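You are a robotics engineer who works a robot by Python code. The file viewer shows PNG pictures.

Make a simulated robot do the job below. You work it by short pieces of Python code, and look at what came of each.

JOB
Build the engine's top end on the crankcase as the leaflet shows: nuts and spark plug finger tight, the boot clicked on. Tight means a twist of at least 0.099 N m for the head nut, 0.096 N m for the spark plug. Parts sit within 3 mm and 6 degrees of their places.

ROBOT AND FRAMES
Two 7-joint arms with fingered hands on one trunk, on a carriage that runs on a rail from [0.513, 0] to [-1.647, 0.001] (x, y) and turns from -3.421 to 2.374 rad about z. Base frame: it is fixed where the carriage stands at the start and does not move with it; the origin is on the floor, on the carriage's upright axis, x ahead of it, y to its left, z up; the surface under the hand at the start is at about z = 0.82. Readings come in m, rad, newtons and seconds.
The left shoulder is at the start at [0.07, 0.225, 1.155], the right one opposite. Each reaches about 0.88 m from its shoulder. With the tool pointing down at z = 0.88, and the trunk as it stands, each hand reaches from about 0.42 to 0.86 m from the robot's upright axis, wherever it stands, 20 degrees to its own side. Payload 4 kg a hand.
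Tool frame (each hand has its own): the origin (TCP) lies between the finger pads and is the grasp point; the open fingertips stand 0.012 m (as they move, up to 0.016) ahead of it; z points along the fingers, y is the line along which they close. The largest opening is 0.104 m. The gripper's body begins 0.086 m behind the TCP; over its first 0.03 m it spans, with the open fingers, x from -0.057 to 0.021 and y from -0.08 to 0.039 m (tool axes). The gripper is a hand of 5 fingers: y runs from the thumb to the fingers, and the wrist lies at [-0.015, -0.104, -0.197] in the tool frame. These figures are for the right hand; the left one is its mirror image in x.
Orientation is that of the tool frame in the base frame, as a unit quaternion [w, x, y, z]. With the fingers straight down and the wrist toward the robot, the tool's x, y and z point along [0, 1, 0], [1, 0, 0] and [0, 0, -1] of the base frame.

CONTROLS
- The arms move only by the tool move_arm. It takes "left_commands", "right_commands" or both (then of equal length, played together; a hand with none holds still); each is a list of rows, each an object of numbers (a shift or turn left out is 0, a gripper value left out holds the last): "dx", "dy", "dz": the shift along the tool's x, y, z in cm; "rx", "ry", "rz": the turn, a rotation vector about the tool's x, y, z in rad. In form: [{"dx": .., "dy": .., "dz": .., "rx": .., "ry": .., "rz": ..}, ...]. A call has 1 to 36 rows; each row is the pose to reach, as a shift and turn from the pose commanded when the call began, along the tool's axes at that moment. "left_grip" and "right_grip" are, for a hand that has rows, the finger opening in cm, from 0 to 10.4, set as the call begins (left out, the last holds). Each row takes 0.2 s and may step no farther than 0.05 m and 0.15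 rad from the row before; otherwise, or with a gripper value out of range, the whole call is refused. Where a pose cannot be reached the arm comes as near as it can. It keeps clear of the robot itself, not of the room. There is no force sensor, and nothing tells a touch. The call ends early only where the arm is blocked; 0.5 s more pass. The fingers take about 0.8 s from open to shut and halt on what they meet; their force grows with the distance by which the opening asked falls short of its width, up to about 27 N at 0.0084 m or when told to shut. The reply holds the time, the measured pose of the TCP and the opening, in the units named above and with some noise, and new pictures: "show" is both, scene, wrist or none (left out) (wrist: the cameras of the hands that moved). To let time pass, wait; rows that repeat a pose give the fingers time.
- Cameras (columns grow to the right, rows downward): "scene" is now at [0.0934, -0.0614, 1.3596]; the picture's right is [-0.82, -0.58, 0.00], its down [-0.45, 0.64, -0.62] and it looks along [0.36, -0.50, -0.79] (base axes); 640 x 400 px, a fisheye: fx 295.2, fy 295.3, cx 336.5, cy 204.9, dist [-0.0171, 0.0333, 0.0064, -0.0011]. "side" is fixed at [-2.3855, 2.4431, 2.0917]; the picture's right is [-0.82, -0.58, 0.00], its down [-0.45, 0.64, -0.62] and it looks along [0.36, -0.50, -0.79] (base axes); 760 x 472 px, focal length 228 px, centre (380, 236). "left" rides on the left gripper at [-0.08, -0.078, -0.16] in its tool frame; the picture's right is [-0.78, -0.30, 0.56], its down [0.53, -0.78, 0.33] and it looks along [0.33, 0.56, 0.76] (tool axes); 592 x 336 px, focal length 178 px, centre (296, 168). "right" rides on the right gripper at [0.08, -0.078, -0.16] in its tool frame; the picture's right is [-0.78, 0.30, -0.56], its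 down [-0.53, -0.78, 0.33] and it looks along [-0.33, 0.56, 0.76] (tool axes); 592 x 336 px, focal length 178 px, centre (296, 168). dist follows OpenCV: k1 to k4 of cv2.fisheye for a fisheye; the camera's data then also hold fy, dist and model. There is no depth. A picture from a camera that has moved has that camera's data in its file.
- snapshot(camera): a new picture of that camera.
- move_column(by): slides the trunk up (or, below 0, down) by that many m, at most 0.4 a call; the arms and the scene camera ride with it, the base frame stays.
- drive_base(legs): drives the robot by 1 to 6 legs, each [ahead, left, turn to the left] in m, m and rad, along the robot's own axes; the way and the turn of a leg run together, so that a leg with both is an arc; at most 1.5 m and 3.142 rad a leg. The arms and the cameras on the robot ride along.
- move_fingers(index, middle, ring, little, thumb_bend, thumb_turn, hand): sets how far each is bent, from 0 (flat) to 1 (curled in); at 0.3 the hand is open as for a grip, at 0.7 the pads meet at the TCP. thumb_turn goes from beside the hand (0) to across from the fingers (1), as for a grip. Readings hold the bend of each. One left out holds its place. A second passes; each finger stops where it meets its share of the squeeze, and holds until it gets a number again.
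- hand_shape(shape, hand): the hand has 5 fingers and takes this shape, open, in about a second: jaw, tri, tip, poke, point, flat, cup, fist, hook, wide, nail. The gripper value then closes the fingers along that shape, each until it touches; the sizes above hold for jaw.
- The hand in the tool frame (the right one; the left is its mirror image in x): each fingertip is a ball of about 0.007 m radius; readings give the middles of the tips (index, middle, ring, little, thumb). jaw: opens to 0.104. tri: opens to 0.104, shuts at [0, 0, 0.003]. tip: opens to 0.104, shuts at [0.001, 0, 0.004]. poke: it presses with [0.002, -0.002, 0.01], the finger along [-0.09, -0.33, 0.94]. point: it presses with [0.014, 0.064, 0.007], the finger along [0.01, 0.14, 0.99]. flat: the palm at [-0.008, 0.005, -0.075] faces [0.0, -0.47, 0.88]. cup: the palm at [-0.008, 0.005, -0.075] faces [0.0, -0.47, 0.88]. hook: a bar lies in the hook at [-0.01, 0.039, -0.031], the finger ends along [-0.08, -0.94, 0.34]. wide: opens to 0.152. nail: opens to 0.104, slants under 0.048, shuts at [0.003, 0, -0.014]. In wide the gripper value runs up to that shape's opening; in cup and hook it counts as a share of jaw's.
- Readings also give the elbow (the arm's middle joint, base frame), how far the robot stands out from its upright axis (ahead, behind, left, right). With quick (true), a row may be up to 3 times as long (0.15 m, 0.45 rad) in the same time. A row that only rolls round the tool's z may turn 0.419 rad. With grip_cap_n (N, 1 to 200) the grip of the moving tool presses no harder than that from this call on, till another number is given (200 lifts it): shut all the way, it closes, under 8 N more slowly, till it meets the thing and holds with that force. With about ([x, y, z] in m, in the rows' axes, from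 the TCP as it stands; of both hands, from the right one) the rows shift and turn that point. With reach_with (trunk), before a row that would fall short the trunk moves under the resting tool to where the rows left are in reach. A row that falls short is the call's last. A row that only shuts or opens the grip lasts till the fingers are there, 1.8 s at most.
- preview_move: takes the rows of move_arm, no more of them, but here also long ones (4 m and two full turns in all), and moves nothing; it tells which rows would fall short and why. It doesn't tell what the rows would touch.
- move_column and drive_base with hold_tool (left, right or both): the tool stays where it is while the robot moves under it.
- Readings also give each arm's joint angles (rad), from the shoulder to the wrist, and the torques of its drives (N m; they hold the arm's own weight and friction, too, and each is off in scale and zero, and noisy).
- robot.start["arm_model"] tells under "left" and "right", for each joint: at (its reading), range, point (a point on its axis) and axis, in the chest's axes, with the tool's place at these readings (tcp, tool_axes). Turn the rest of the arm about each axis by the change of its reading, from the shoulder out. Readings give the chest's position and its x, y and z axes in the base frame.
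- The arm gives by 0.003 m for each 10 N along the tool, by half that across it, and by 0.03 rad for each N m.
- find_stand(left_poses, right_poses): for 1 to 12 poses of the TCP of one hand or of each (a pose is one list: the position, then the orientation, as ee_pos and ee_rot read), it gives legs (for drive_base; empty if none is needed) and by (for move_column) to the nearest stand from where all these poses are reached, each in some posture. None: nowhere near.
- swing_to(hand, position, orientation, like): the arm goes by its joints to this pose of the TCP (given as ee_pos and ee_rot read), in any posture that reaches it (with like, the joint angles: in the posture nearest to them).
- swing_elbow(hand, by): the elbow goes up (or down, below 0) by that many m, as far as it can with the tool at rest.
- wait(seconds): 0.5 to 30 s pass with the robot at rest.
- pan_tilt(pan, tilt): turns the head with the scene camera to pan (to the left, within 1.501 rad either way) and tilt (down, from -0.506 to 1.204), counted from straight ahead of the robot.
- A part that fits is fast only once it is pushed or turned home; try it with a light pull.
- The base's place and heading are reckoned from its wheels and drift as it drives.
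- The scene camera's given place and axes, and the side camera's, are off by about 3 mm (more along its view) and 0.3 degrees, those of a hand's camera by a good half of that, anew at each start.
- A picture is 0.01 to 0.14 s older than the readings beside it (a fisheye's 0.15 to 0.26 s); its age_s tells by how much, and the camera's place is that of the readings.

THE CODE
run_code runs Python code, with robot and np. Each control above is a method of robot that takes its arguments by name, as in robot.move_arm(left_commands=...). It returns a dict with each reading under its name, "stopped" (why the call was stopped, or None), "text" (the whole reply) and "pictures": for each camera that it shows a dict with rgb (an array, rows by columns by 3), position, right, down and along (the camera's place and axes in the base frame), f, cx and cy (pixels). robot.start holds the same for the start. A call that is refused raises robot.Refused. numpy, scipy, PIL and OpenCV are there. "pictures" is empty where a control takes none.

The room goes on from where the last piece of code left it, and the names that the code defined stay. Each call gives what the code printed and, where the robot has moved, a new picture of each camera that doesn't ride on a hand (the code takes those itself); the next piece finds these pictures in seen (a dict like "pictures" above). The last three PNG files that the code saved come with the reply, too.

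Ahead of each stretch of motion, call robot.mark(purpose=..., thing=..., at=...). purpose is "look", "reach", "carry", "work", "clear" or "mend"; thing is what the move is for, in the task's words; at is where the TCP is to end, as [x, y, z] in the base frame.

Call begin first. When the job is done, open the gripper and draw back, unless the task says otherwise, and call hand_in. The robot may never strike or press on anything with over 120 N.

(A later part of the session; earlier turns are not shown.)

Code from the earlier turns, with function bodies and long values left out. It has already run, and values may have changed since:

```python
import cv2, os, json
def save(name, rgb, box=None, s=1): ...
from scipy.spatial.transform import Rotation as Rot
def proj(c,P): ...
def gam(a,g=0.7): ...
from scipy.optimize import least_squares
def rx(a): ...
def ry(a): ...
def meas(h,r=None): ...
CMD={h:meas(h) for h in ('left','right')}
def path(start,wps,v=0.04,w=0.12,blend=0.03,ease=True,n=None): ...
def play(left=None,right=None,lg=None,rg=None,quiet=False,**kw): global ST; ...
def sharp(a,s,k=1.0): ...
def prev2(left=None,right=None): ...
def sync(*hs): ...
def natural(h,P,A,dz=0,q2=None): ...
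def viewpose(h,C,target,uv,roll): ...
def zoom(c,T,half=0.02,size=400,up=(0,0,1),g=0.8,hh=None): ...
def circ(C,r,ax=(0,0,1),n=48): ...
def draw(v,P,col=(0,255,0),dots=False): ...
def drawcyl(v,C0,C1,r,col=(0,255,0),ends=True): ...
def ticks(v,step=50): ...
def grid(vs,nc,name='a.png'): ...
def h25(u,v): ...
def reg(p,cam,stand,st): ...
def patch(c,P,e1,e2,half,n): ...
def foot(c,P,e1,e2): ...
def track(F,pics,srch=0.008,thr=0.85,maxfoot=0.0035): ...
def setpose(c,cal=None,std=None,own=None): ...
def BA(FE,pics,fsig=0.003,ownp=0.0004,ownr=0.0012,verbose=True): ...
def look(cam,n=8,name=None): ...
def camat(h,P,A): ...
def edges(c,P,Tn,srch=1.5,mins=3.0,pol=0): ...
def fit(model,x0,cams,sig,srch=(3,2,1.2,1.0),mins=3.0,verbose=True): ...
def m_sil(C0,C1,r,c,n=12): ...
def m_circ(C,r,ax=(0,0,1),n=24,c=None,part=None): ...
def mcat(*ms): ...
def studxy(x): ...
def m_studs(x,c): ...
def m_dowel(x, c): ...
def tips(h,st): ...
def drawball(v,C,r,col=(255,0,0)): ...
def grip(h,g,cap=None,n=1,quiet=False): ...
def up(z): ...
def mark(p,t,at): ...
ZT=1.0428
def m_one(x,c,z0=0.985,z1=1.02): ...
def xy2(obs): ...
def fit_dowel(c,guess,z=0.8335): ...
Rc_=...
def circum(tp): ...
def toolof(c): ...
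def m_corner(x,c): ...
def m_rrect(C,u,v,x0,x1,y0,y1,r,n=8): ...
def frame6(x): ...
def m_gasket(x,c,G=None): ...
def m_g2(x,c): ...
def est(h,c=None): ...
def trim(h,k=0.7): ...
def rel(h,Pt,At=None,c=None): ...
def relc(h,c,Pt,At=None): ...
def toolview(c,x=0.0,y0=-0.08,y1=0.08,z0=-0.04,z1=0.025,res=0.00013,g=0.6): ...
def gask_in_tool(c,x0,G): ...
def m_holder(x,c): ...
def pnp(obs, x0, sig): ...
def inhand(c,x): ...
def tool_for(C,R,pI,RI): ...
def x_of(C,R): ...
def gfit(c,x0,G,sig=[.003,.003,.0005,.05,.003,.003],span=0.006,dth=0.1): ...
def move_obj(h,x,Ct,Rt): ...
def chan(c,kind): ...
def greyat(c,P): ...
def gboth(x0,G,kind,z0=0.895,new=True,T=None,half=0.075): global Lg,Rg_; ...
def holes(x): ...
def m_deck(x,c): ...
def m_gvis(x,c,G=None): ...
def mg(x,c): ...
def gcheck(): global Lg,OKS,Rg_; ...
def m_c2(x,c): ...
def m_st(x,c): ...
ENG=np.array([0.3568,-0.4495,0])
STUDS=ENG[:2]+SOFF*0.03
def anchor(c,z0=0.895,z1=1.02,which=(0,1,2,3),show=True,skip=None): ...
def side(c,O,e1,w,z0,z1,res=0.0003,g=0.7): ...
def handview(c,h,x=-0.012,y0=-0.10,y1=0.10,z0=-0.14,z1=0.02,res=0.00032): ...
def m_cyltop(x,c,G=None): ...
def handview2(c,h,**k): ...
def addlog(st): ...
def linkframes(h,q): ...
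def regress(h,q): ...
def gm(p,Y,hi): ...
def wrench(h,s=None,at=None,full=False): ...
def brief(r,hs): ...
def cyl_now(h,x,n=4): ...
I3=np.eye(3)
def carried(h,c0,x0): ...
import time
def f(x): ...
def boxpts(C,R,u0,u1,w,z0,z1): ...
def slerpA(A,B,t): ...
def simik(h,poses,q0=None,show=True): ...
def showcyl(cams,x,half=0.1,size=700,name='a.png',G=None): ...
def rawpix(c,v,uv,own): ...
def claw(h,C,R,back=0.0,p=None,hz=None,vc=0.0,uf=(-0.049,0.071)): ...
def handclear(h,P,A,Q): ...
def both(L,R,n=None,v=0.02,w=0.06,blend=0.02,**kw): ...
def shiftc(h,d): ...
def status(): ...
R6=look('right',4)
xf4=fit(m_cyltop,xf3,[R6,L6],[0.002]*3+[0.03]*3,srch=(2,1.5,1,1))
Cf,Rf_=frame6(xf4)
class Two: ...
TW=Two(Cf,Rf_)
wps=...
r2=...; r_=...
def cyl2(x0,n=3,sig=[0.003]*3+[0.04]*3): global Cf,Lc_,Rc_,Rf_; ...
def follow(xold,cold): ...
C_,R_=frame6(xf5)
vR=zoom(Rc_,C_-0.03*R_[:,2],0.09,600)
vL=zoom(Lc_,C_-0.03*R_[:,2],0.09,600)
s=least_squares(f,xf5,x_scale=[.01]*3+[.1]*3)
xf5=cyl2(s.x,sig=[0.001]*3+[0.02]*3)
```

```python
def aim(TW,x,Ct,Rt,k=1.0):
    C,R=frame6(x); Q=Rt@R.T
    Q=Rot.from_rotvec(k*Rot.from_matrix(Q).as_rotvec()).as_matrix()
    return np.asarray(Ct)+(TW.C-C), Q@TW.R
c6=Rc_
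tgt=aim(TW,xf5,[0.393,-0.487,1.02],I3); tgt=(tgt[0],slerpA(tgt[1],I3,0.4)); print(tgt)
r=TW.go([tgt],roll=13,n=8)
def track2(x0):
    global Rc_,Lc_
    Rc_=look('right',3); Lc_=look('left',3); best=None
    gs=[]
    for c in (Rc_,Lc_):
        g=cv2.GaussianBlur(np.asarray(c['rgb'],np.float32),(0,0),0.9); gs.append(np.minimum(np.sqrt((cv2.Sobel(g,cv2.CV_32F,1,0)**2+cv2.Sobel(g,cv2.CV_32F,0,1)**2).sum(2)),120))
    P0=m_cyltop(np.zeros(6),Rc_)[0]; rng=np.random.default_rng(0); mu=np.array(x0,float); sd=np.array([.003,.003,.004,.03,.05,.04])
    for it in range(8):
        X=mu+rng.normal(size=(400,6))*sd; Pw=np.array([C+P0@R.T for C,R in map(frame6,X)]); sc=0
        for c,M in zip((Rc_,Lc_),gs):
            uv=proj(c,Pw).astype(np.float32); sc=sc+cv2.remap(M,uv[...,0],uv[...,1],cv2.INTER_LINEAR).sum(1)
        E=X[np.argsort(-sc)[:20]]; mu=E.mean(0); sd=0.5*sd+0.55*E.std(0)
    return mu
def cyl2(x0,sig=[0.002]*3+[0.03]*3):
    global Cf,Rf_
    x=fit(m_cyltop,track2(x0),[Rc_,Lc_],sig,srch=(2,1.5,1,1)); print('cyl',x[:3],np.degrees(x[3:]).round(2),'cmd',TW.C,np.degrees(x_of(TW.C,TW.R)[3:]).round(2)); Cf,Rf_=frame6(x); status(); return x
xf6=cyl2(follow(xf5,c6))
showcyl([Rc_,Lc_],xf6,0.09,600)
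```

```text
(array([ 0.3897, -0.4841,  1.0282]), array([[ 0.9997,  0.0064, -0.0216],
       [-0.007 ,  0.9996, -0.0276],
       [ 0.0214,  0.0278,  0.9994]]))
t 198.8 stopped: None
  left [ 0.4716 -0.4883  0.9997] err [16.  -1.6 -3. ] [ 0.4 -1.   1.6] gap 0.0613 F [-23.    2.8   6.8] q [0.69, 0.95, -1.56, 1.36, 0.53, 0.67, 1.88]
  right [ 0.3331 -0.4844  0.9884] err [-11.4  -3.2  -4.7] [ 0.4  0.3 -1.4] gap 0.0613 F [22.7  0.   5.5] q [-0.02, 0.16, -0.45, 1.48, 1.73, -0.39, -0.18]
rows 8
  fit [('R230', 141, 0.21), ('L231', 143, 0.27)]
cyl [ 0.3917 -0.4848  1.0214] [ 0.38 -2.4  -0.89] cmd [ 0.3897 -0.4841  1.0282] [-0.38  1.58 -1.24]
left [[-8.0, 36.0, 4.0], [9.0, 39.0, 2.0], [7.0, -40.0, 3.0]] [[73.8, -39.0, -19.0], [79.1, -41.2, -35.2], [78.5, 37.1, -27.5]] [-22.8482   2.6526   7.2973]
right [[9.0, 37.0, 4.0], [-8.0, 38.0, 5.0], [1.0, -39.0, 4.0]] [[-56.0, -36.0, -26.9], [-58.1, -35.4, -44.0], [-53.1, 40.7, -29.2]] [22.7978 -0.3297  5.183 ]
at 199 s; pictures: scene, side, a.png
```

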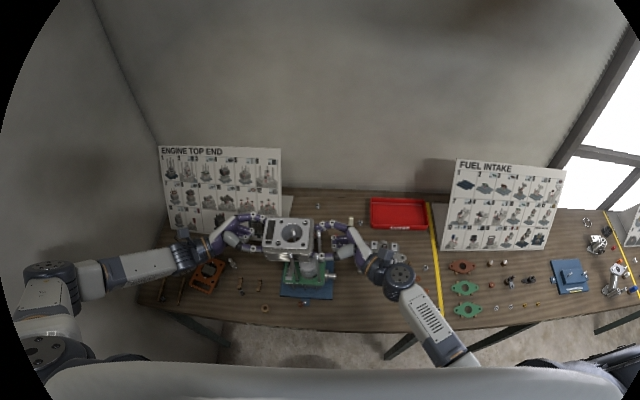

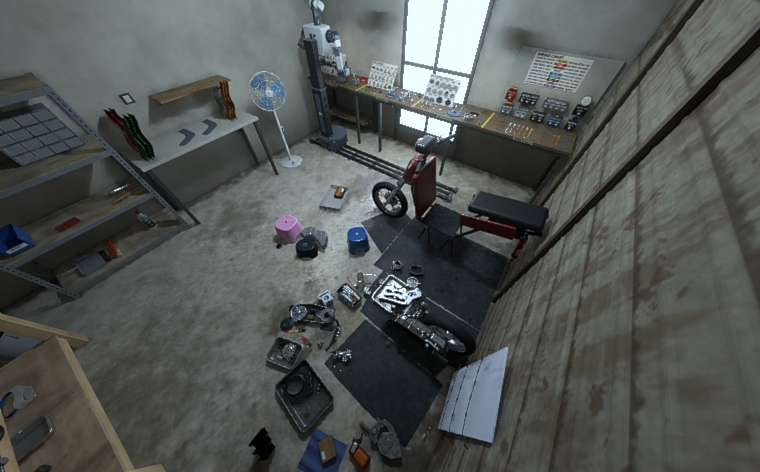

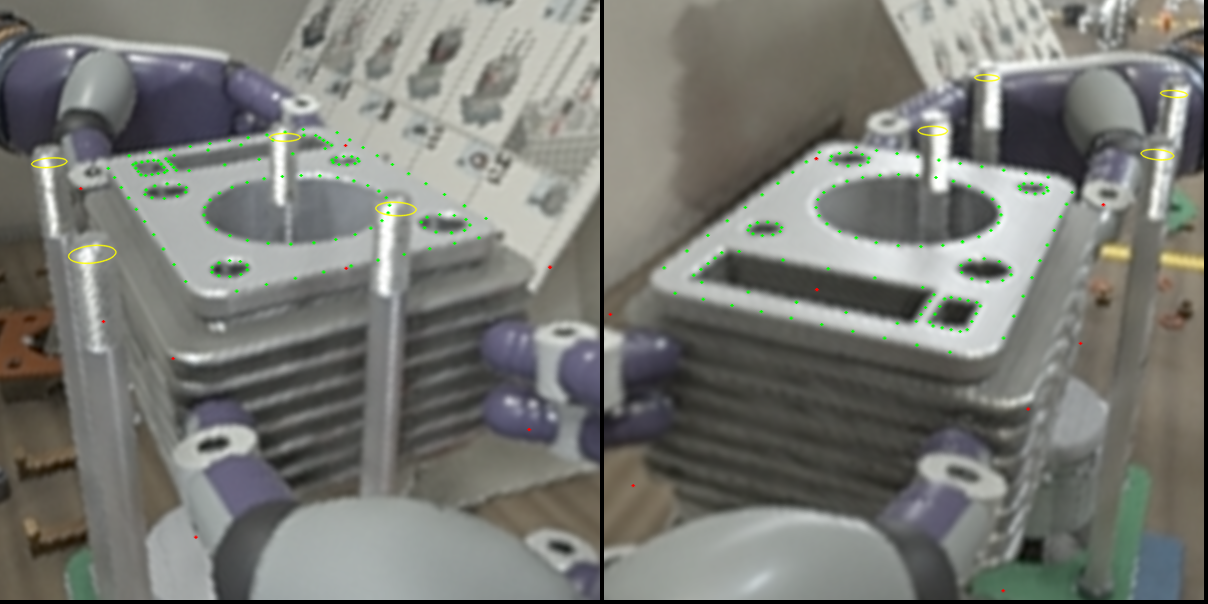

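```python
c6=Rc_
mark('carry','cylinder',[0.297,-0.4495,1.095])
r=TW.go([aim(TW,xf6,[0.391,-0.485,1.13],I3),aim(TW,xf6,[0.3568,-0.4495,1.127],I3)],v=0.016,blend=0.010)
xf7=cyl2(follow(xf6,c6))
showcyl([Rc_,Lc_],xf7,0.10,700)
```

```text
t 201.5 stopped: None
  left [ 0.436  -0.4573  1.1026] err [15.7 -6.6 -4.6] [ 0.5 -1.   1.5] gap 0.0631 F [-26.6   2.4   7.2] q [0.73, 1.17, -1.48, 1.83, 0.59, 0.39, 1.87]
  right [ 0.299  -0.4495  1.0961] err [-10.1  -5.3  -3.5] [ 0.   0.4 -1.1] gap 0.0614 F [26.4  0.6  4.9] q [-0.12, 0.34, -0.44, 1.97, 1.01, -0.45, 0.74]
rows 11
  fit [('R232', 144, 0.19), ('L233', 142, 0.33)]
cyl [ 0.3575 -0.4511  1.1267] [-0.23 -1.06  1.79] cmd [ 0.3548 -0.4488  1.1338] [-0.8   3.98 -0.38]
left [[-8.0, 36.0, 4.0], [9.0, 39.0, 4.0], [7.0, -39.0, 3.0]] [[73.5, -41.5, -18.6], [77.3, -43.5, -34.5], [78.1, 33.8, -25.5]] [-26.8678   2.1839   6.3731]
right [[9.0, 37.0, 4.0], [-8.0, 38.0, 5.0], [1.0, -39.0, 4.0]] [[-54.3, -36.2, -27.6], [-55.9, -35.4, -44.8], [-52.0, 40.6, -28.9]] [26.2476  0.6114  5.7192]
at 202 s; pictures: scene, side, a.png
```

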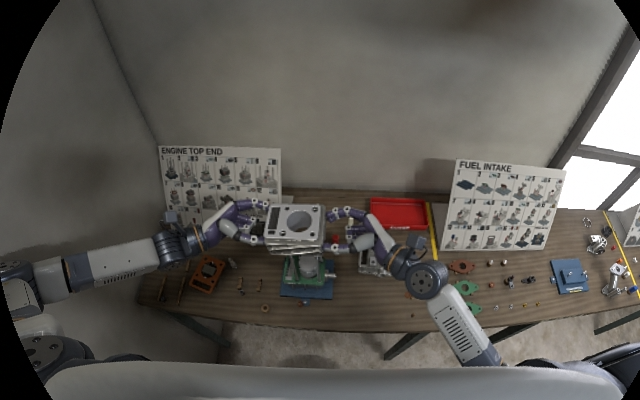

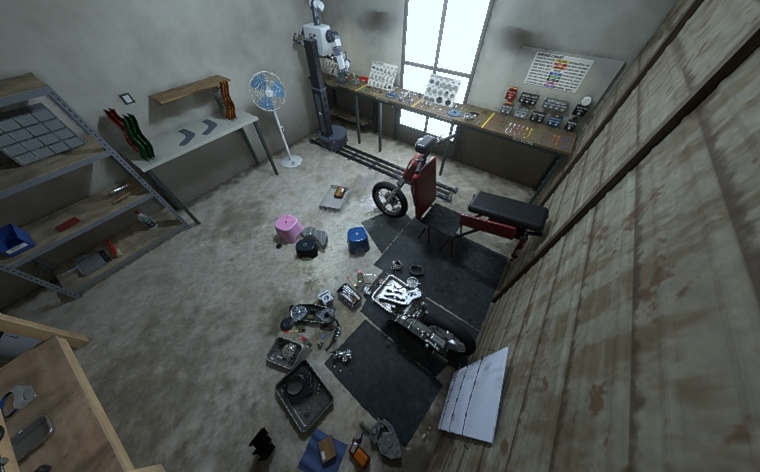

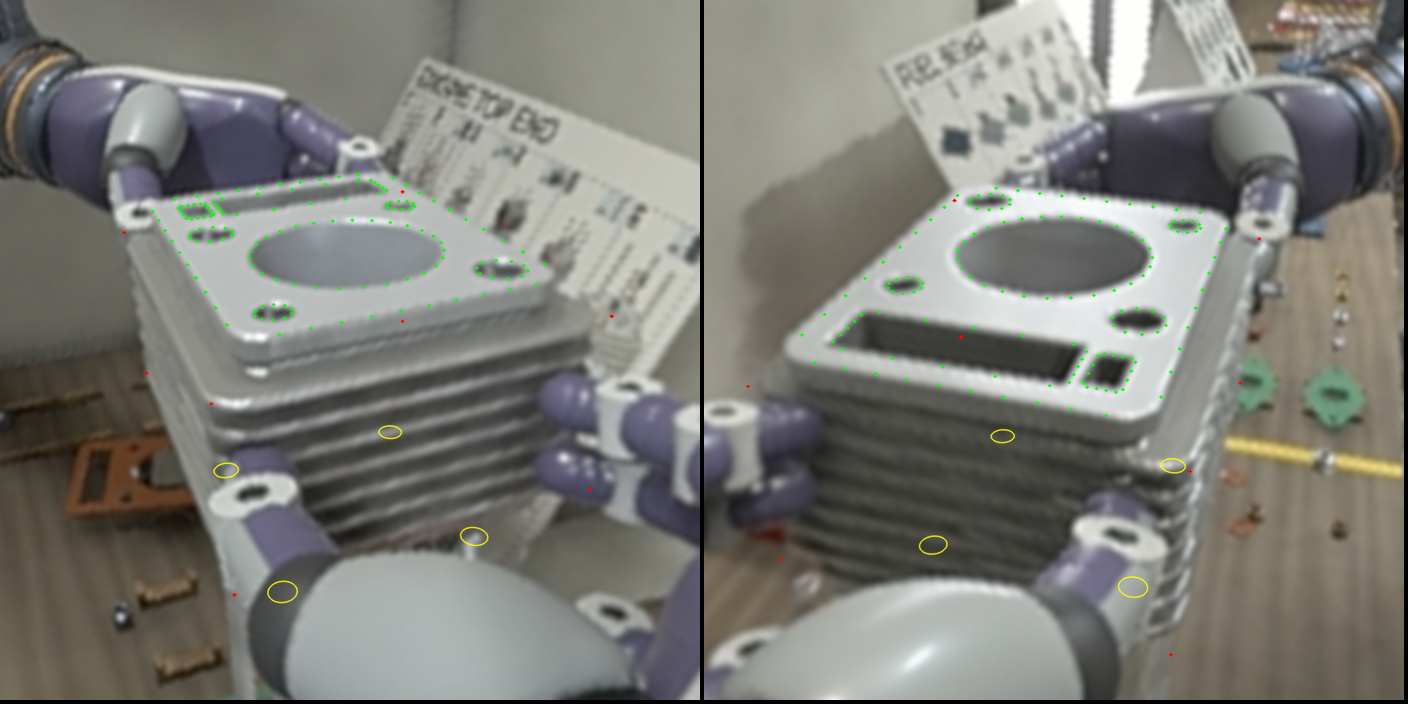

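```python
okF=lambda P:(0.09<P[0]<0.25 and P[1]>-0.455) or (0.62<P[0]<0.73 and -0.52<P[1]<-0.36) or (0.3<P[0]<0.44 and P[2]>0.875 and P[1]>-0.5)
def cyl3(x0,z1=1.02):
    global Rc_,Lc_,Sc_,Cf,Rf_
    Rc_=look('right',6); Lc_=look('left',6); Sc_=look('scene',6)
    anchor(Rc_,0,0,(),skip=okF); anchor(Lc_,0,0,(),skip=okF); anchor(Sc_,0.895,z1,(0,2),skip=okF)
    for cs in ([Rc_],[Lc_],[Sc_],[Rc_,Lc_,Sc_]):
        x=fit(m_cyltop,x0,cs,[0.002]*3+[0.03]*3,srch=(2,1.5,1,1),verbose=False); C,R=frame6(x); print([c['cam'] for c in cs],x[:3],np.degrees(x[3:]).round(2),'bottom',((C-0.07*R[:,2]-ENG)*1000).round(1))
    Cf,Rf_=C,R; status(); return x
xf8=cyl3(xf7)
vs=[]
for c in (Sc_,):
    v=zoom(c,[0.365,-0.44,1.03],0.11,900); draw(v,m_cyltop(xf8,c)[0],dots=True)
    for k in range(4): drawcyl(v,[*STUDS[k],0.89],[*STUDS[k],ZT],0.004,(255,255,0))
    vs.append(v)
grid(vs,1,'a.png'); save('b.png',gam(Rc_['rgb']),s=2); save('c.png',gam(Lc_['rgb']),s=2)
```

```text
anchor R234 4 0 [-0.3 -0.1 -0.3  0.2  0.5 -0.4]
  anchor L235 36 0 [ 0.3 -0.1 -1.6 -0.6 -0.1  0.8]
  anchor S236 37 42 [-0.7  0.9  0.6  0.3 -0.1  1.3]
['right'] [ 0.358  -0.4512  1.1259] [-0.17 -1.06  1.7 ] bottom [  -0.9   -3.  1056. ]
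['left'] [ 0.3591 -0.4518  1.126 ] [-0.09 -1.02  1.86] bottom [   0.    -3.5 1056. ]
['scene'] [ 0.3598 -0.4508  1.1264] [-0.42 -1.36  2.6 ] bottom [  -0.2   -3.  1056.5]
['right', 'left', 'scene'] [ 0.3592 -0.4515  1.1256] [-0.06 -1.09  1.5 ] bottom [   0.6   -3.4 1055.6]
left [[-8.0, 36.0, 4.0], [9.0, 39.0, 4.0], [7.0, -39.0, 3.0]] [[71.6, -41.3, -17.9], [75.3, -43.3, -33.8], [76.3, 33.9, -24.8]] [-26.8283   2.2577   6.5123]
right [[9.0, 37.0, 4.0], [-8.0, 38.0, 5.0], [1.0, -39.0, 4.0]] [[-56.2, -35.6, -26.3], [-58.0, -34.9, -43.5], [-53.8, 41.1, -27.6]] [26.2782  0.5325  5.5846]
at 202 s; pictures: a.png, b.png, c.png
```

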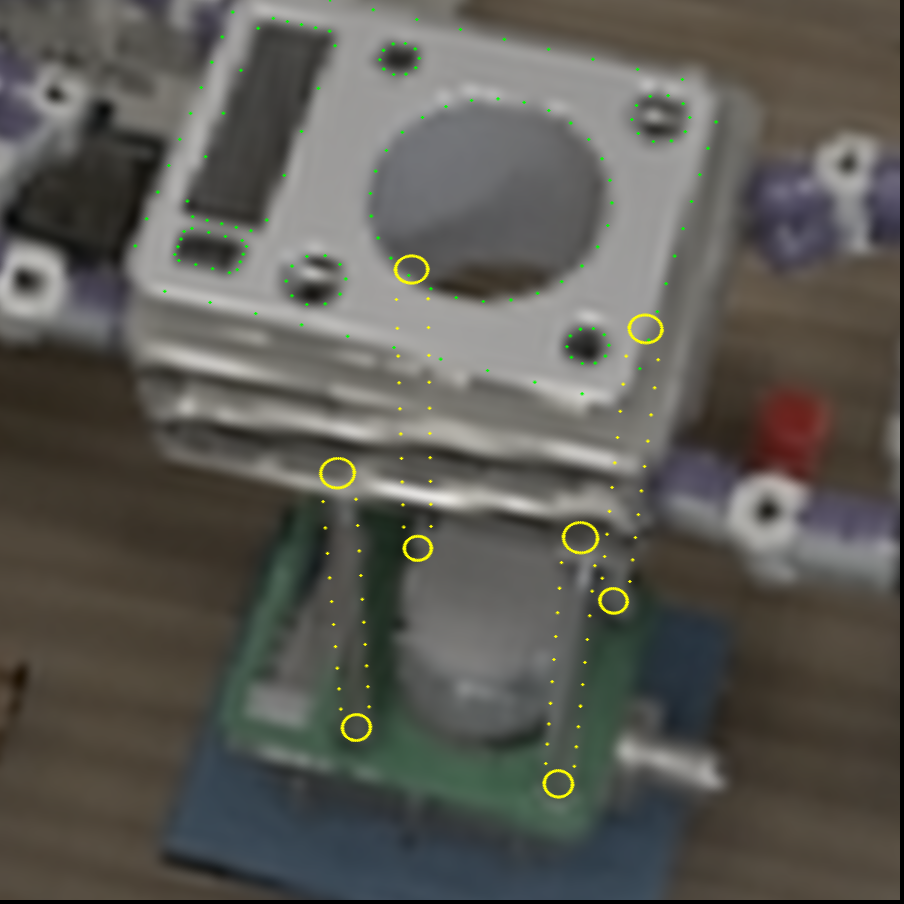

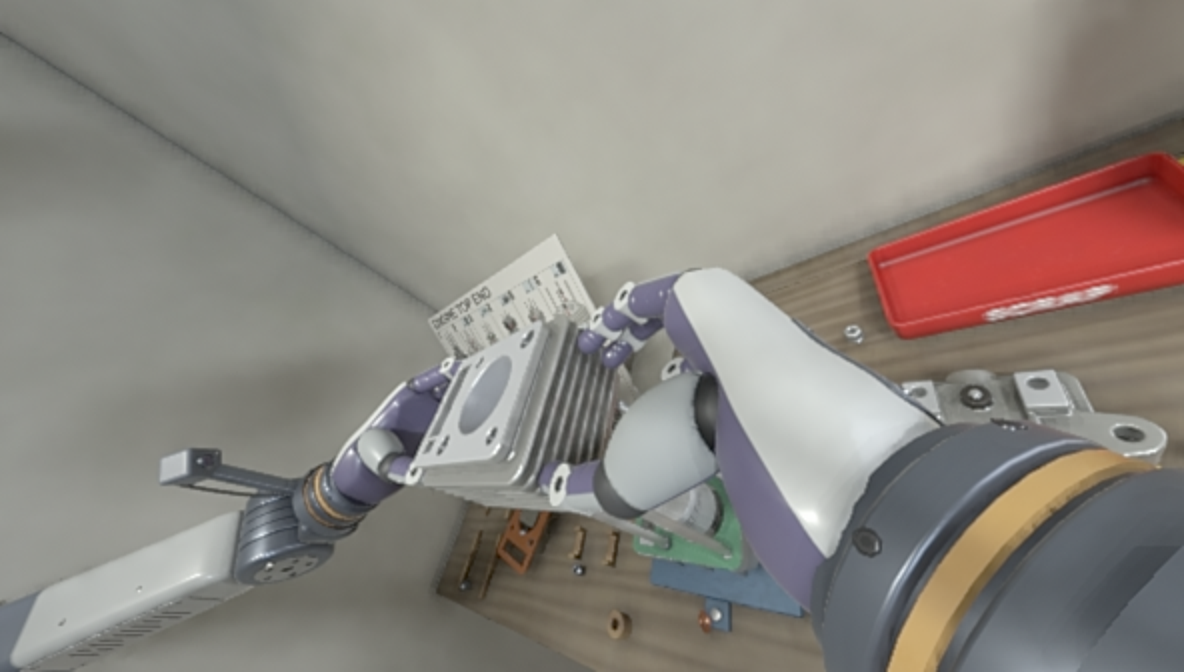

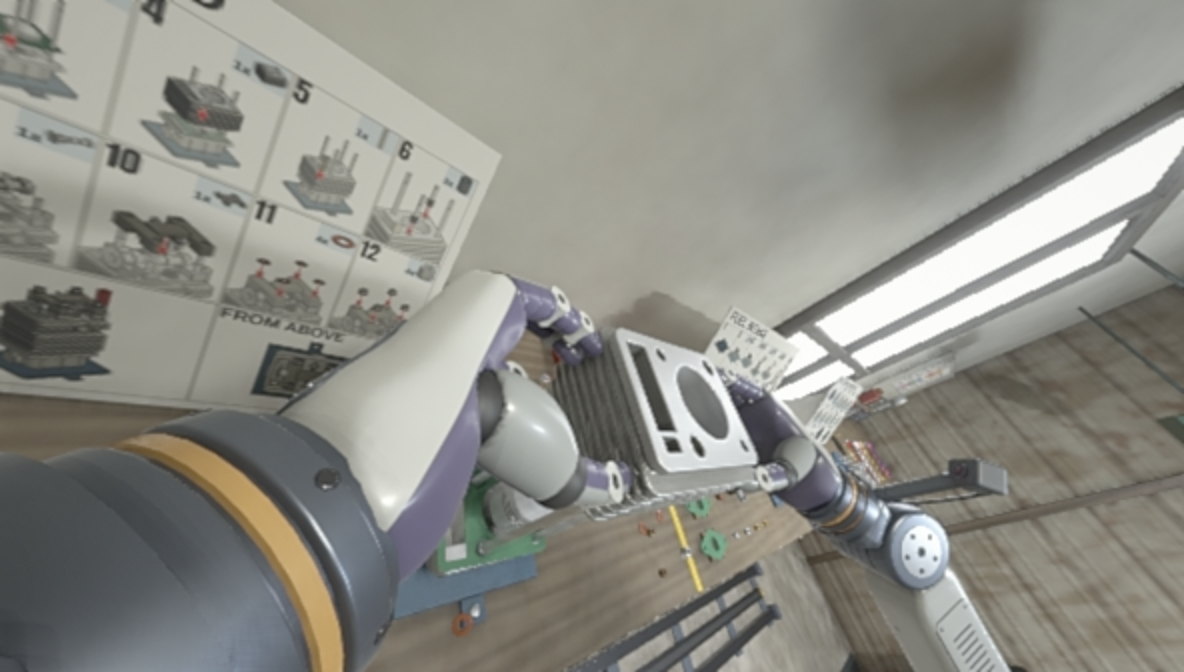

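```python
xm=xf8.copy(); xm[0]=0.3590; xm[5]=np.radians(1.7)
c6=Rc_
r=TW.go([aim(TW,xm,[0.3568,-0.4495,1.119],I3)],n=4)
xf9=cyl3(follow(xf8,c6))
```

```text
t 202.8 stopped: None
  left [ 0.4333 -0.4538  1.099 ] err [14.4 -5.6 -3.5] [ 0.5 -1.   1.4] gap 0.063 F [-26.8   3.4   7.1] q [0.73, 1.17, -1.49, 1.85, 0.59, 0.34, 1.87]
  right [ 0.2964 -0.4453  1.0884] err [-11.5  -3.7  -3.3] [-0.1  0.3 -1.2] gap 0.0606 F [27.2  0.6  5.9] q [-0.13, 0.36, -0.46, 1.94, 1.09, -0.4, 0.7]
rows 4
  anchor R237 4 0 [-0.   0.1 -0.1  0.2  0.2  0.1]
  anchor L238 38 0 [-0.   1.  -0.8  0.5  0.1 -1.8]
  anchor S239 41 43 [-1.3  0.6  0.   0.1 -0.8  1.3]
['right'] [ 0.356  -0.449   1.1185] [-0.08  0.2  -0.35] bottom [  -0.4    0.8 1048.5]
['left'] [ 0.3564 -0.4491  1.1188] [ 0.    0.25 -0.13] bottom [  -0.3    0.7 1048.8]
['scene'] [ 0.3557 -0.4491  1.1183] [-0.03  0.31 -0.27] bottom [  -0.8    0.8 1048.3]
['right', 'left', 'scene'] [ 0.3558 -0.4491  1.1185] [-0.08  0.29 -0.21] bottom [  -0.7    0.8 1048.5]
left [[-8.0, 36.0, 4.0], [9.0, 39.0, 4.0], [7.0, -39.0, 3.0]] [[71.6, -40.7, -16.4], [75.3, -42.8, -32.3], [76.5, 34.5, -23.7]] [-26.7709   3.4106   7.1748]
right [[8.0, 37.0, 5.0], [-8.0, 38.0, 5.0], [1.0, -39.0, 4.0]] [[-55.3, -33.9, -25.7], [-58.1, -33.9, -42.1], [-53.8, 42.2, -26.7]] [27.2528  0.6295  5.8111]
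at 203 s; pictures: scene, side
```

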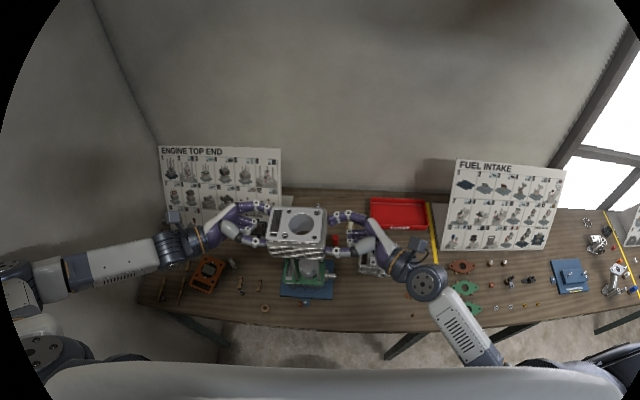

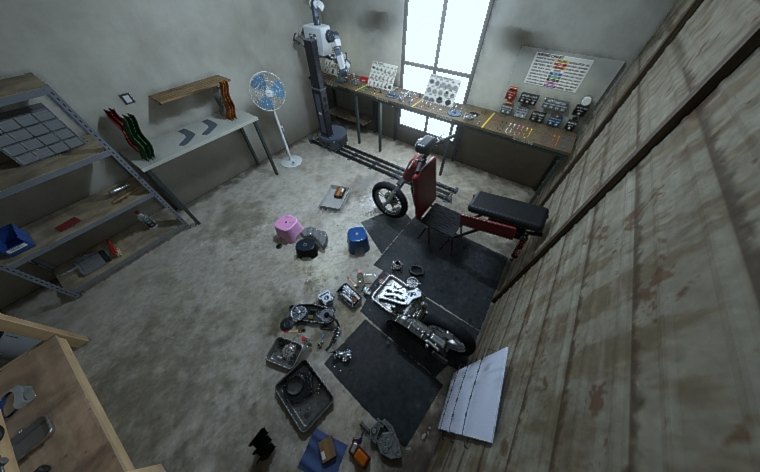

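```python
def load(): return wrench('left')+wrench('right')
def zmean(): return 0.5*(meas('left')[0][2]+meas('right')[0][2])
c6=Rc_; z0=zmean(); top0=1.1185
t_=aim(TW,xf9,[0.3565,-0.4495,1.1185],I3,k=0.7); base=(t_[0].copy(),t_[1])
ok=True
for ztop,n in ((1.103,5),(1.06,6),(1.008,6)):
    r=TW.go([(base[0]+[0,0,ztop-top0],base[1])],n=n)
    F=load(); dz=zmean()-z0; print('ztop',ztop,'load',F,'lag',round((dz-(ztop-top0))*1000,1))
    if r['stopped'] or F[2]<3 or dz-(ztop-top0)>0.004: ok=False; break
xf10=cyl2(follow(xf9,c6)); showcyl([Rc_,Lc_],xf10,0.11,700)
```

```text
t 204.2 stopped: None
  left [ 0.4346 -0.4524  1.0832] err [15.1 -3.8 -3.7] [ 0.6 -1.1  1.2] gap 0.0629 F [-27.1   3.9   6.6] q [0.7, 1.15, -1.49, 1.81, 0.59, 0.37, 1.85]
  right [ 0.2965 -0.4451  1.0724] err [-12.   -2.9  -3.9] [ 0.1  0.1 -1.2] gap 0.0626 F [27.7 -0.5  5.5] q [-0.11, 0.39, -0.5, 1.9, 1.18, -0.34, 0.63]
rows 5
ztop 1.103 load [ 0.6484  3.4148 12.1046] lag -0.4
t 205.9 stopped: None
  left [ 0.4348 -0.4533  1.0397] err [15.3 -4.7 -4.2] [ 0.6 -1.1  1.4] gap 0.0629 F [-24.6   4.9   7.2] q [0.65, 1.07, -1.49, 1.68, 0.58, 0.44, 1.82]
  right [ 0.2979 -0.4462  1.032 ] err [-10.6  -4.   -1.3] [-0.2  0.2 -1.4] gap 0.0613 F [27.7 -2.1  5.3] q [-0.06, 0.44, -0.61, 1.76, 1.59, -0.21, 0.24]
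rows 6
ztop 1.06 load [ 3.1069  2.814  12.525 ] lag 0.6
t 207.7 stopped: None
  left [ 0.4334 -0.4538  0.988 ] err [13.9 -5.2 -3.9] [ 0.3 -1.1  1. ] gap 0.0612 F [-22.    1.9   6.7] q [0.62, 0.96, -1.54, 1.49, 0.58, 0.55, 1.78]
  right [ 0.2965 -0.444   0.9784] err [-12.   -1.8  -2.9] [ 0.1  0.1 -1.4] gap 0.0614 F [24.5 -0.2  5.4] q [-0.13, 0.27, -0.46, 1.57, 1.87, -0.38, -0.22]
rows 6
ztop 1.008 load [ 2.4805  1.6813 12.0978] lag 0.0
  fit [('R240', 139, 0.26), ('L241', 136, 0.28)]
cyl [ 0.3548 -0.4498  1.0081] [-0.62 -0.44 -1.3 ] cmd [ 0.3533 -0.4472  1.0167] [-0.63  4.87 -1.92]
left [[-7.0, 36.0, 3.0], [9.0, 39.0, 3.0], [7.0, -39.0, 2.0]] [[73.5, -39.0, -19.4], [77.1, -41.3, -34.8], [77.8, 36.3, -26.0]] [-21.8459   1.5664   7.2266]
right [[8.0, 38.0, 4.0], [-8.0, 38.0, 5.0], [0.0, -38.0, 3.0]] [[-55.1, -33.1, -24.1], [-57.5, -31.9, -40.9], [-54.3, 43.2, -25.3]] [24.5832  0.0521  4.8243]
at 208 s; pictures: scene, side, a.png
```

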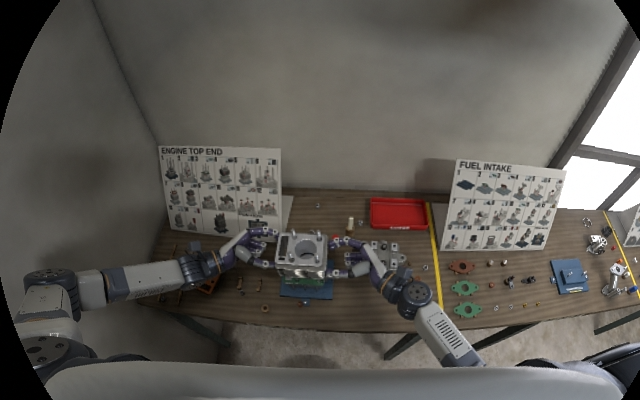

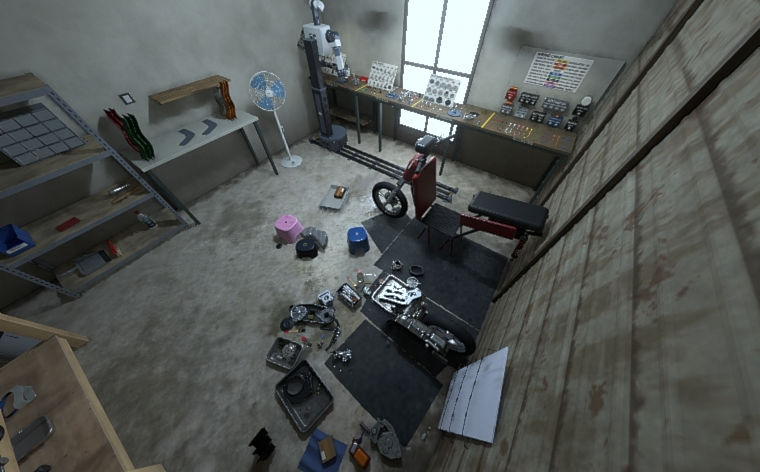

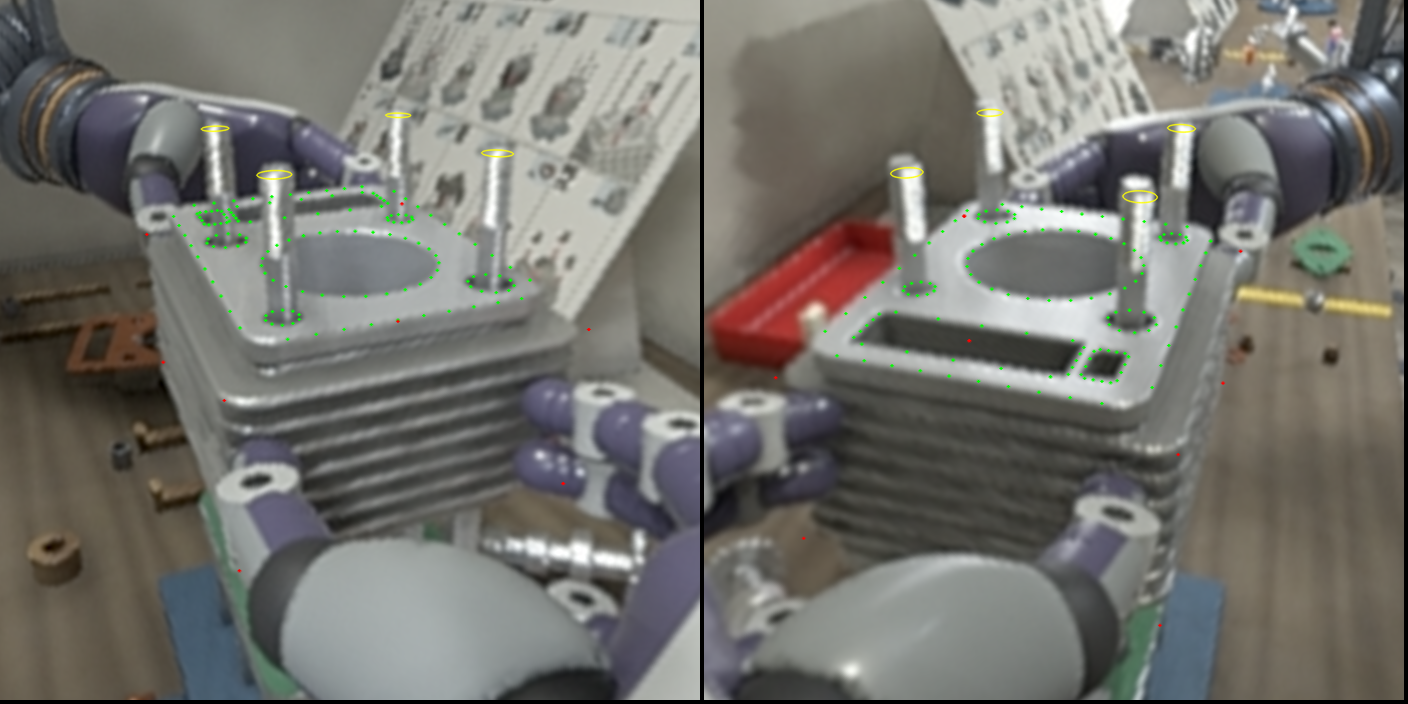

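```python
c6=Rc_; z0=zmean(); top0=xf10[2]
t_=aim(TW,xf10,[0.3562,-0.4495,top0],I3,k=0.7); base=(t_[0].copy(),t_[1])
for ztop,n in ((0.99,5),(0.966,5),(0.945,5)):
    r=TW.go([(base[0]+[0,0,ztop-top0],base[1])],n=n)
    F=load(); dz=zmean()-z0; print('ztop',ztop,'load',F,'lag',round((dz-(ztop-top0))*1000,1))
    if r['stopped'] or F[2]<3 or dz-(ztop-top0)>0.004: break
xf11=cyl2(follow(xf10,c6)); showcyl([Rc_,Lc_],xf11,0.11,700)
```

```text
t 209.1 stopped: None
  left [ 0.4339 -0.4523  0.9688] err [13.4 -4.6 -3.9] [ 0.5 -1.1  1.3] gap 0.0611 F [-21.5   3.7   6.4] q [0.59, 0.92, -1.54, 1.42, 0.59, 0.6, 1.78]
  right [ 0.2978 -0.4449  0.9599] err [-11.5  -2.9  -4.1] [ 0.3  0.1 -1.3] gap 0.0626 F [24.3  0.8  4.2] q [-0.12, 0.25, -0.45, 1.51, 1.88, -0.41, -0.26]
rows 5
ztop 0.99 load [ 2.7961  4.5772 10.61  ] lag -0.8
t 210.5 stopped: None
  left [ 0.4355 -0.4521  0.9444] err [15.  -4.4 -4.3] [ 0.5 -1.4  1.3] gap 0.063 F [-22.    3.6   7.3] q [0.57, 0.87, -1.55, 1.32, 0.58, 0.65, 1.78]
  right [ 0.2971 -0.4473  0.9359] err [-12.2  -5.3  -4.1] [ 0.3  0.1 -1.3] gap 0.0623 F [25.2 -0.8  3.4] q [-0.11, 0.18, -0.39, 1.4, 1.93, -0.49, -0.39]
rows 5
ztop 0.966 load [ 3.1759  2.7171 10.7028] lag -1.0
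t 212.2 stopped: None
  left [ 0.4354 -0.4513  0.9334] err [14.9 -3.6  5.7] [-0.5 -0.1  0.8] gap 0.0625 F [-26.2   2.4 -12.5] q [0.56, 0.82, -1.56, 1.23, 0.56, 0.72, 1.8]
  right [ 0.2978 -0.4449  0.9217] err [-11.5  -2.9   2.7] [-0.2 -0.7 -0.8] gap 0.0624 F [ 26.2  -0.6 -10.4] q [-0.1, 0.14, -0.34, 1.32, 1.97, -0.56, -0.49]
rows 5
ztop 0.945 load [  0.0702   1.7932 -22.9011] lag 7.4
  fit [('R242', 137, 0.3), ('L243', 140, 0.21)]
cyl [ 0.3594 -0.4502  0.9608] [0.13 0.7  0.32] cmd [ 0.3546 -0.4469  0.9536] [-0.24  5.19 -0.97]
left [[-9.0, 37.0, 5.0], [8.0, 40.0, 4.0], [1.0, -39.0, 3.0]] [[69.3, -38.8, -21.0], [72.9, -40.9, -38.1], [73.9, 37.5, -26.4]] [-26.0841   2.3184 -12.6713]
right [[9.0, 40.0, 5.0], [-9.0, 38.0, 5.0], [2.0, -39.0, 3.0]] [[-56.8, -35.7, -34.3], [-59.1, -32.0, -51.6], [-56.7, 43.4, -35.7]] [ 26.2851  -0.8058 -10.2493]
at 212 s; pictures: scene, side, a.png
```

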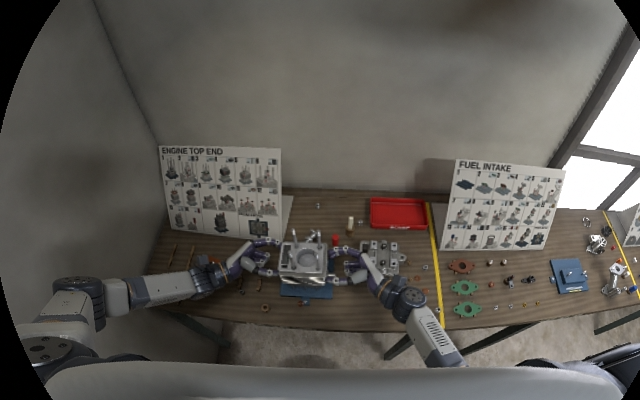

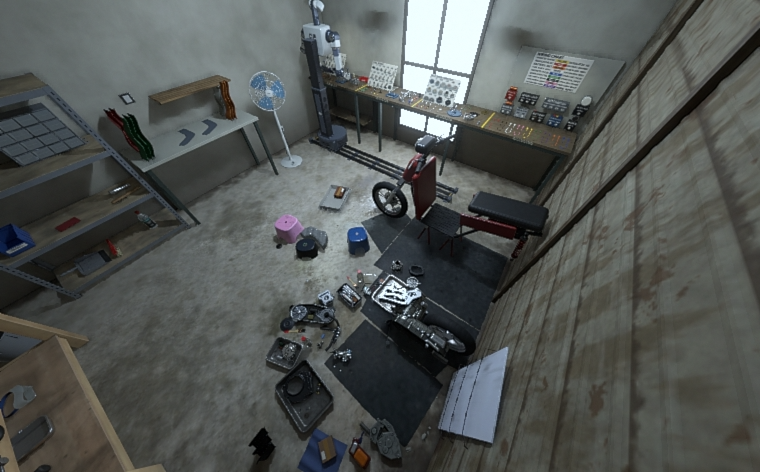

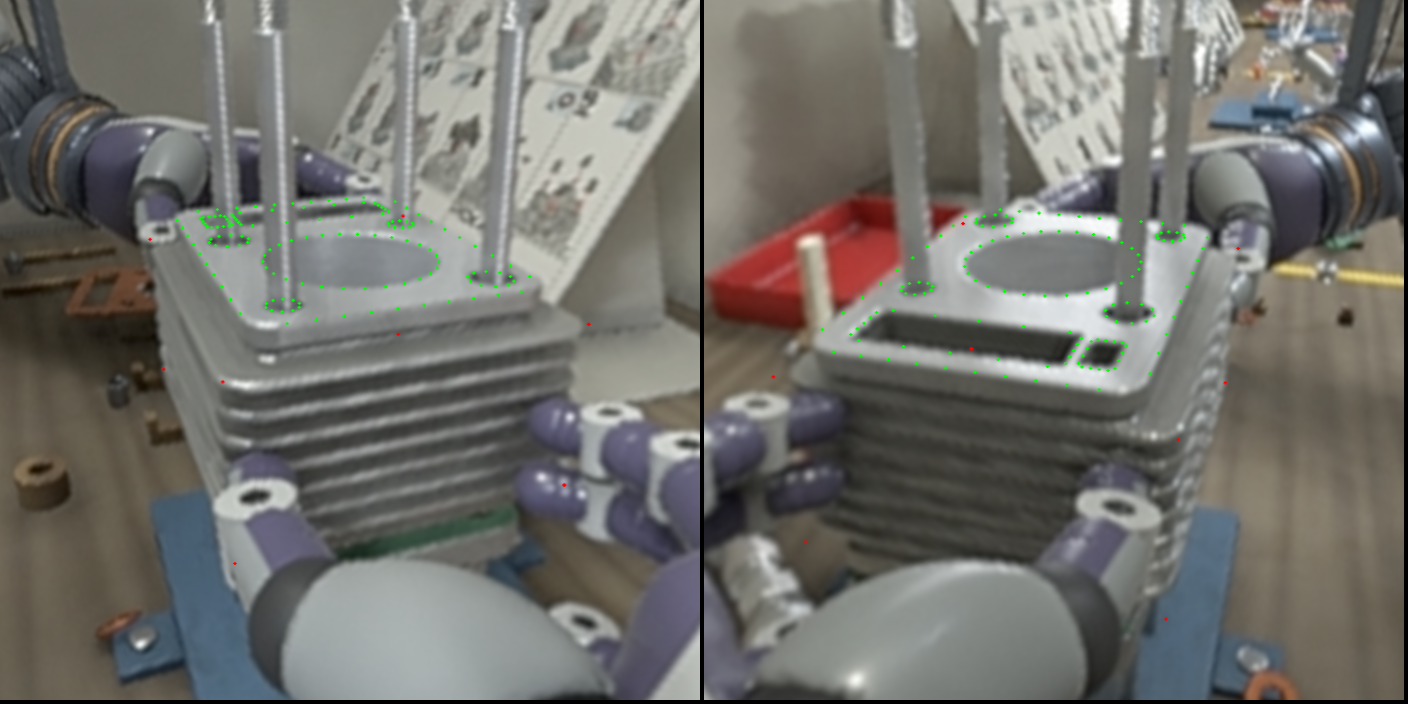

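```python
Rc_=look('right'); Lc_=look('left'); Sc_=look('scene')
for c in (Rc_,Lc_,Sc_): anchor(c,0.97,1.02,(0,1,2,3),skip=okF)
for cs in ([Rc_],[Lc_],[Sc_],[Rc_,Lc_,Sc_]):
    x=fit(m_cyltop,xf11,cs,[0.002]*3+[0.03]*3,srch=(2,1.5,1,1),verbose=False); C,R=frame6(x); print([c['cam'] for c in cs],x[:3],np.degrees(x[3:]).round(2),'bottom',((C-0.07*R[:,2]-ENG)*1000).round(1))
xf12=x
a=side(Rc_,[0.3568-0.042,-0.38],[0,-1,0],0.14,0.86,0.97,res=0.00016)
b=side(Sc_,[0.45,-0.4495+0.042],[-1,0,0],0.16,0.83,0.97,res=0.0002)
save('a.png',a); save('b.png',b)
grid([zoom(Rc_,[0.315,-0.47,0.889],0.035,600),zoom(Lc_,[0.427,-0.43,0.889],0.05,600)],2,'c.png')
print(load())
```

```text
anchor R244 5 144 [-0.6  0.2 -0.6  1.1  0.7  0.1]
  anchor L245 13 159 [-0.4  1.5  1.   0.4 -1.5  1.1]
  anchor S246 57 150 [-0.2  0.2 -0.1  0.4 -0.2  0.7]
['right'] [ 0.357  -0.4493  0.9608] [0.21 0.43 0.27] bottom [ -0.1   0.8 890.8]
['left'] [ 0.3577 -0.4492  0.9609] [0.03 1.09 0.52] bottom [  0.3   1.6 890.9]
['scene'] [ 0.3577 -0.4497  0.9598] [-0.38 -0.7   0.81] bottom [ -0.1  -1.  889.8]
['right', 'left', 'scene'] [ 0.3574 -0.4493  0.9606] [0.07 0.72 0.39] bottom [  0.1   1.  890.6]
[  0.0702   1.7932 -22.9011]
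at 212 s; pictures: a.png, b.png, c.png
```

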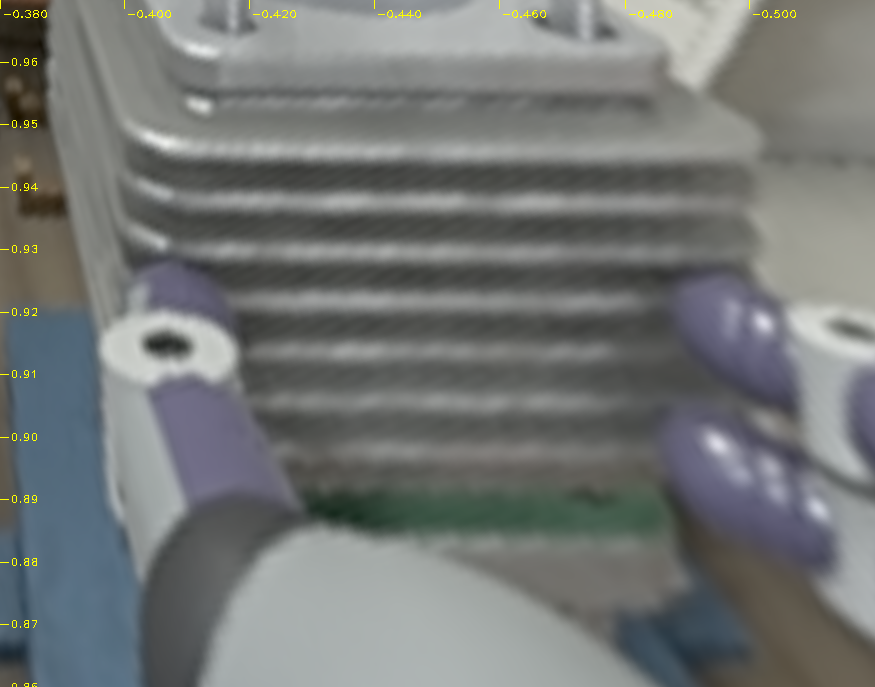

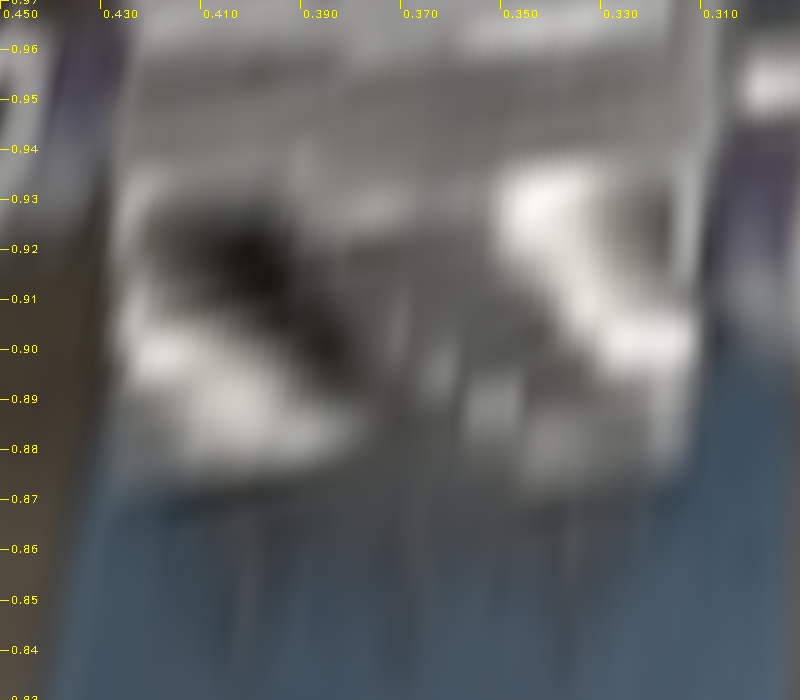

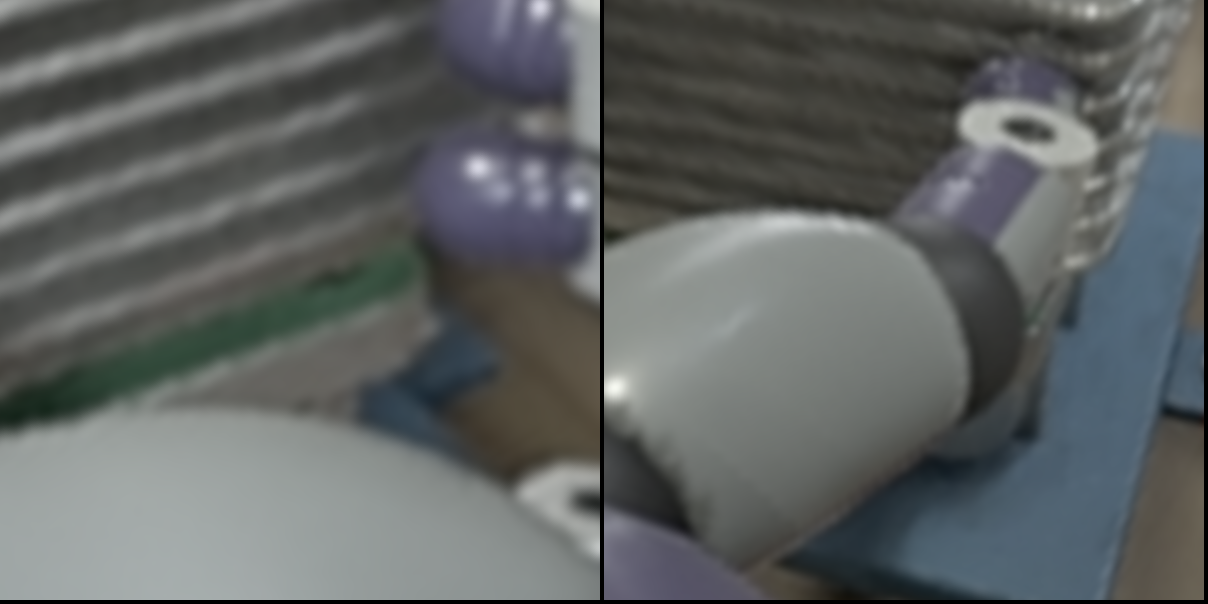

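```python
mark('work','cylinder',[0.297,-0.446,0.917])
c6=Rc_; z0=zmean()
Rn_=rx(np.radians(-4.0))@TW.R
piv=TW.C+TW.R@[0.011,0,-0.03]
Cn=piv+rx(np.radians(-4.0))@(TW.C-piv)+[0,-0.0015,0.004]
r=TW.go([(Cn,Rn_)],n=4); print(load(),(zmean()-z0)*1000)
xf13=cyl2(xf12)
```

```text
t 213.6 stopped: None
  left [ 0.4353 -0.4513  0.9353] err [14.8 -2.4  3.4] [ 0.1 -0.4  0.6] gap 0.0629 F [-24.9   0.5  -5.7] q [0.54, 0.81, -1.53, 1.22, 0.56, 0.75, 1.74]
  right [ 0.2984 -0.4463  0.9215] err [-10.9  -2.4  -1.4] [ 0.5 -0.1 -0.5] gap 0.0595 F [26.9 -1.2 -4.4] q [-0.1, 0.11, -0.3, 1.3, 1.99, -0.59, -0.58]
rows 4
[  1.9982  -0.7374 -10.0854] 0.8500000000000174
  fit [('R247', 139, 0.25), ('L248', 135, 0.31)]
cyl [ 0.3541 -0.4485  0.9607] [ 0.19 -0.65 -0.35] cmd [ 0.3546 -0.4463  0.9578] [-0.21  1.19 -0.97]
left [[-9.0, 38.0, 4.0], [8.0, 38.0, 4.0], [-0.0, -40.0, 4.0]] [[74.4, -40.4, -18.7], [77.9, -40.8, -36.0], [77.9, 37.0, -25.5]] [-24.9799   0.6419  -5.5197]
right [[7.0, 40.0, 3.0], [-9.0, 35.0, 4.0], [2.0, -39.0, 2.0]] [[-53.4, -37.1, -33.9], [-55.2, -31.7, -49.9], [-52.7, 41.5, -36.2]] [26.9145 -1.271  -4.5855]
at 214 s; pictures: scene, side
```

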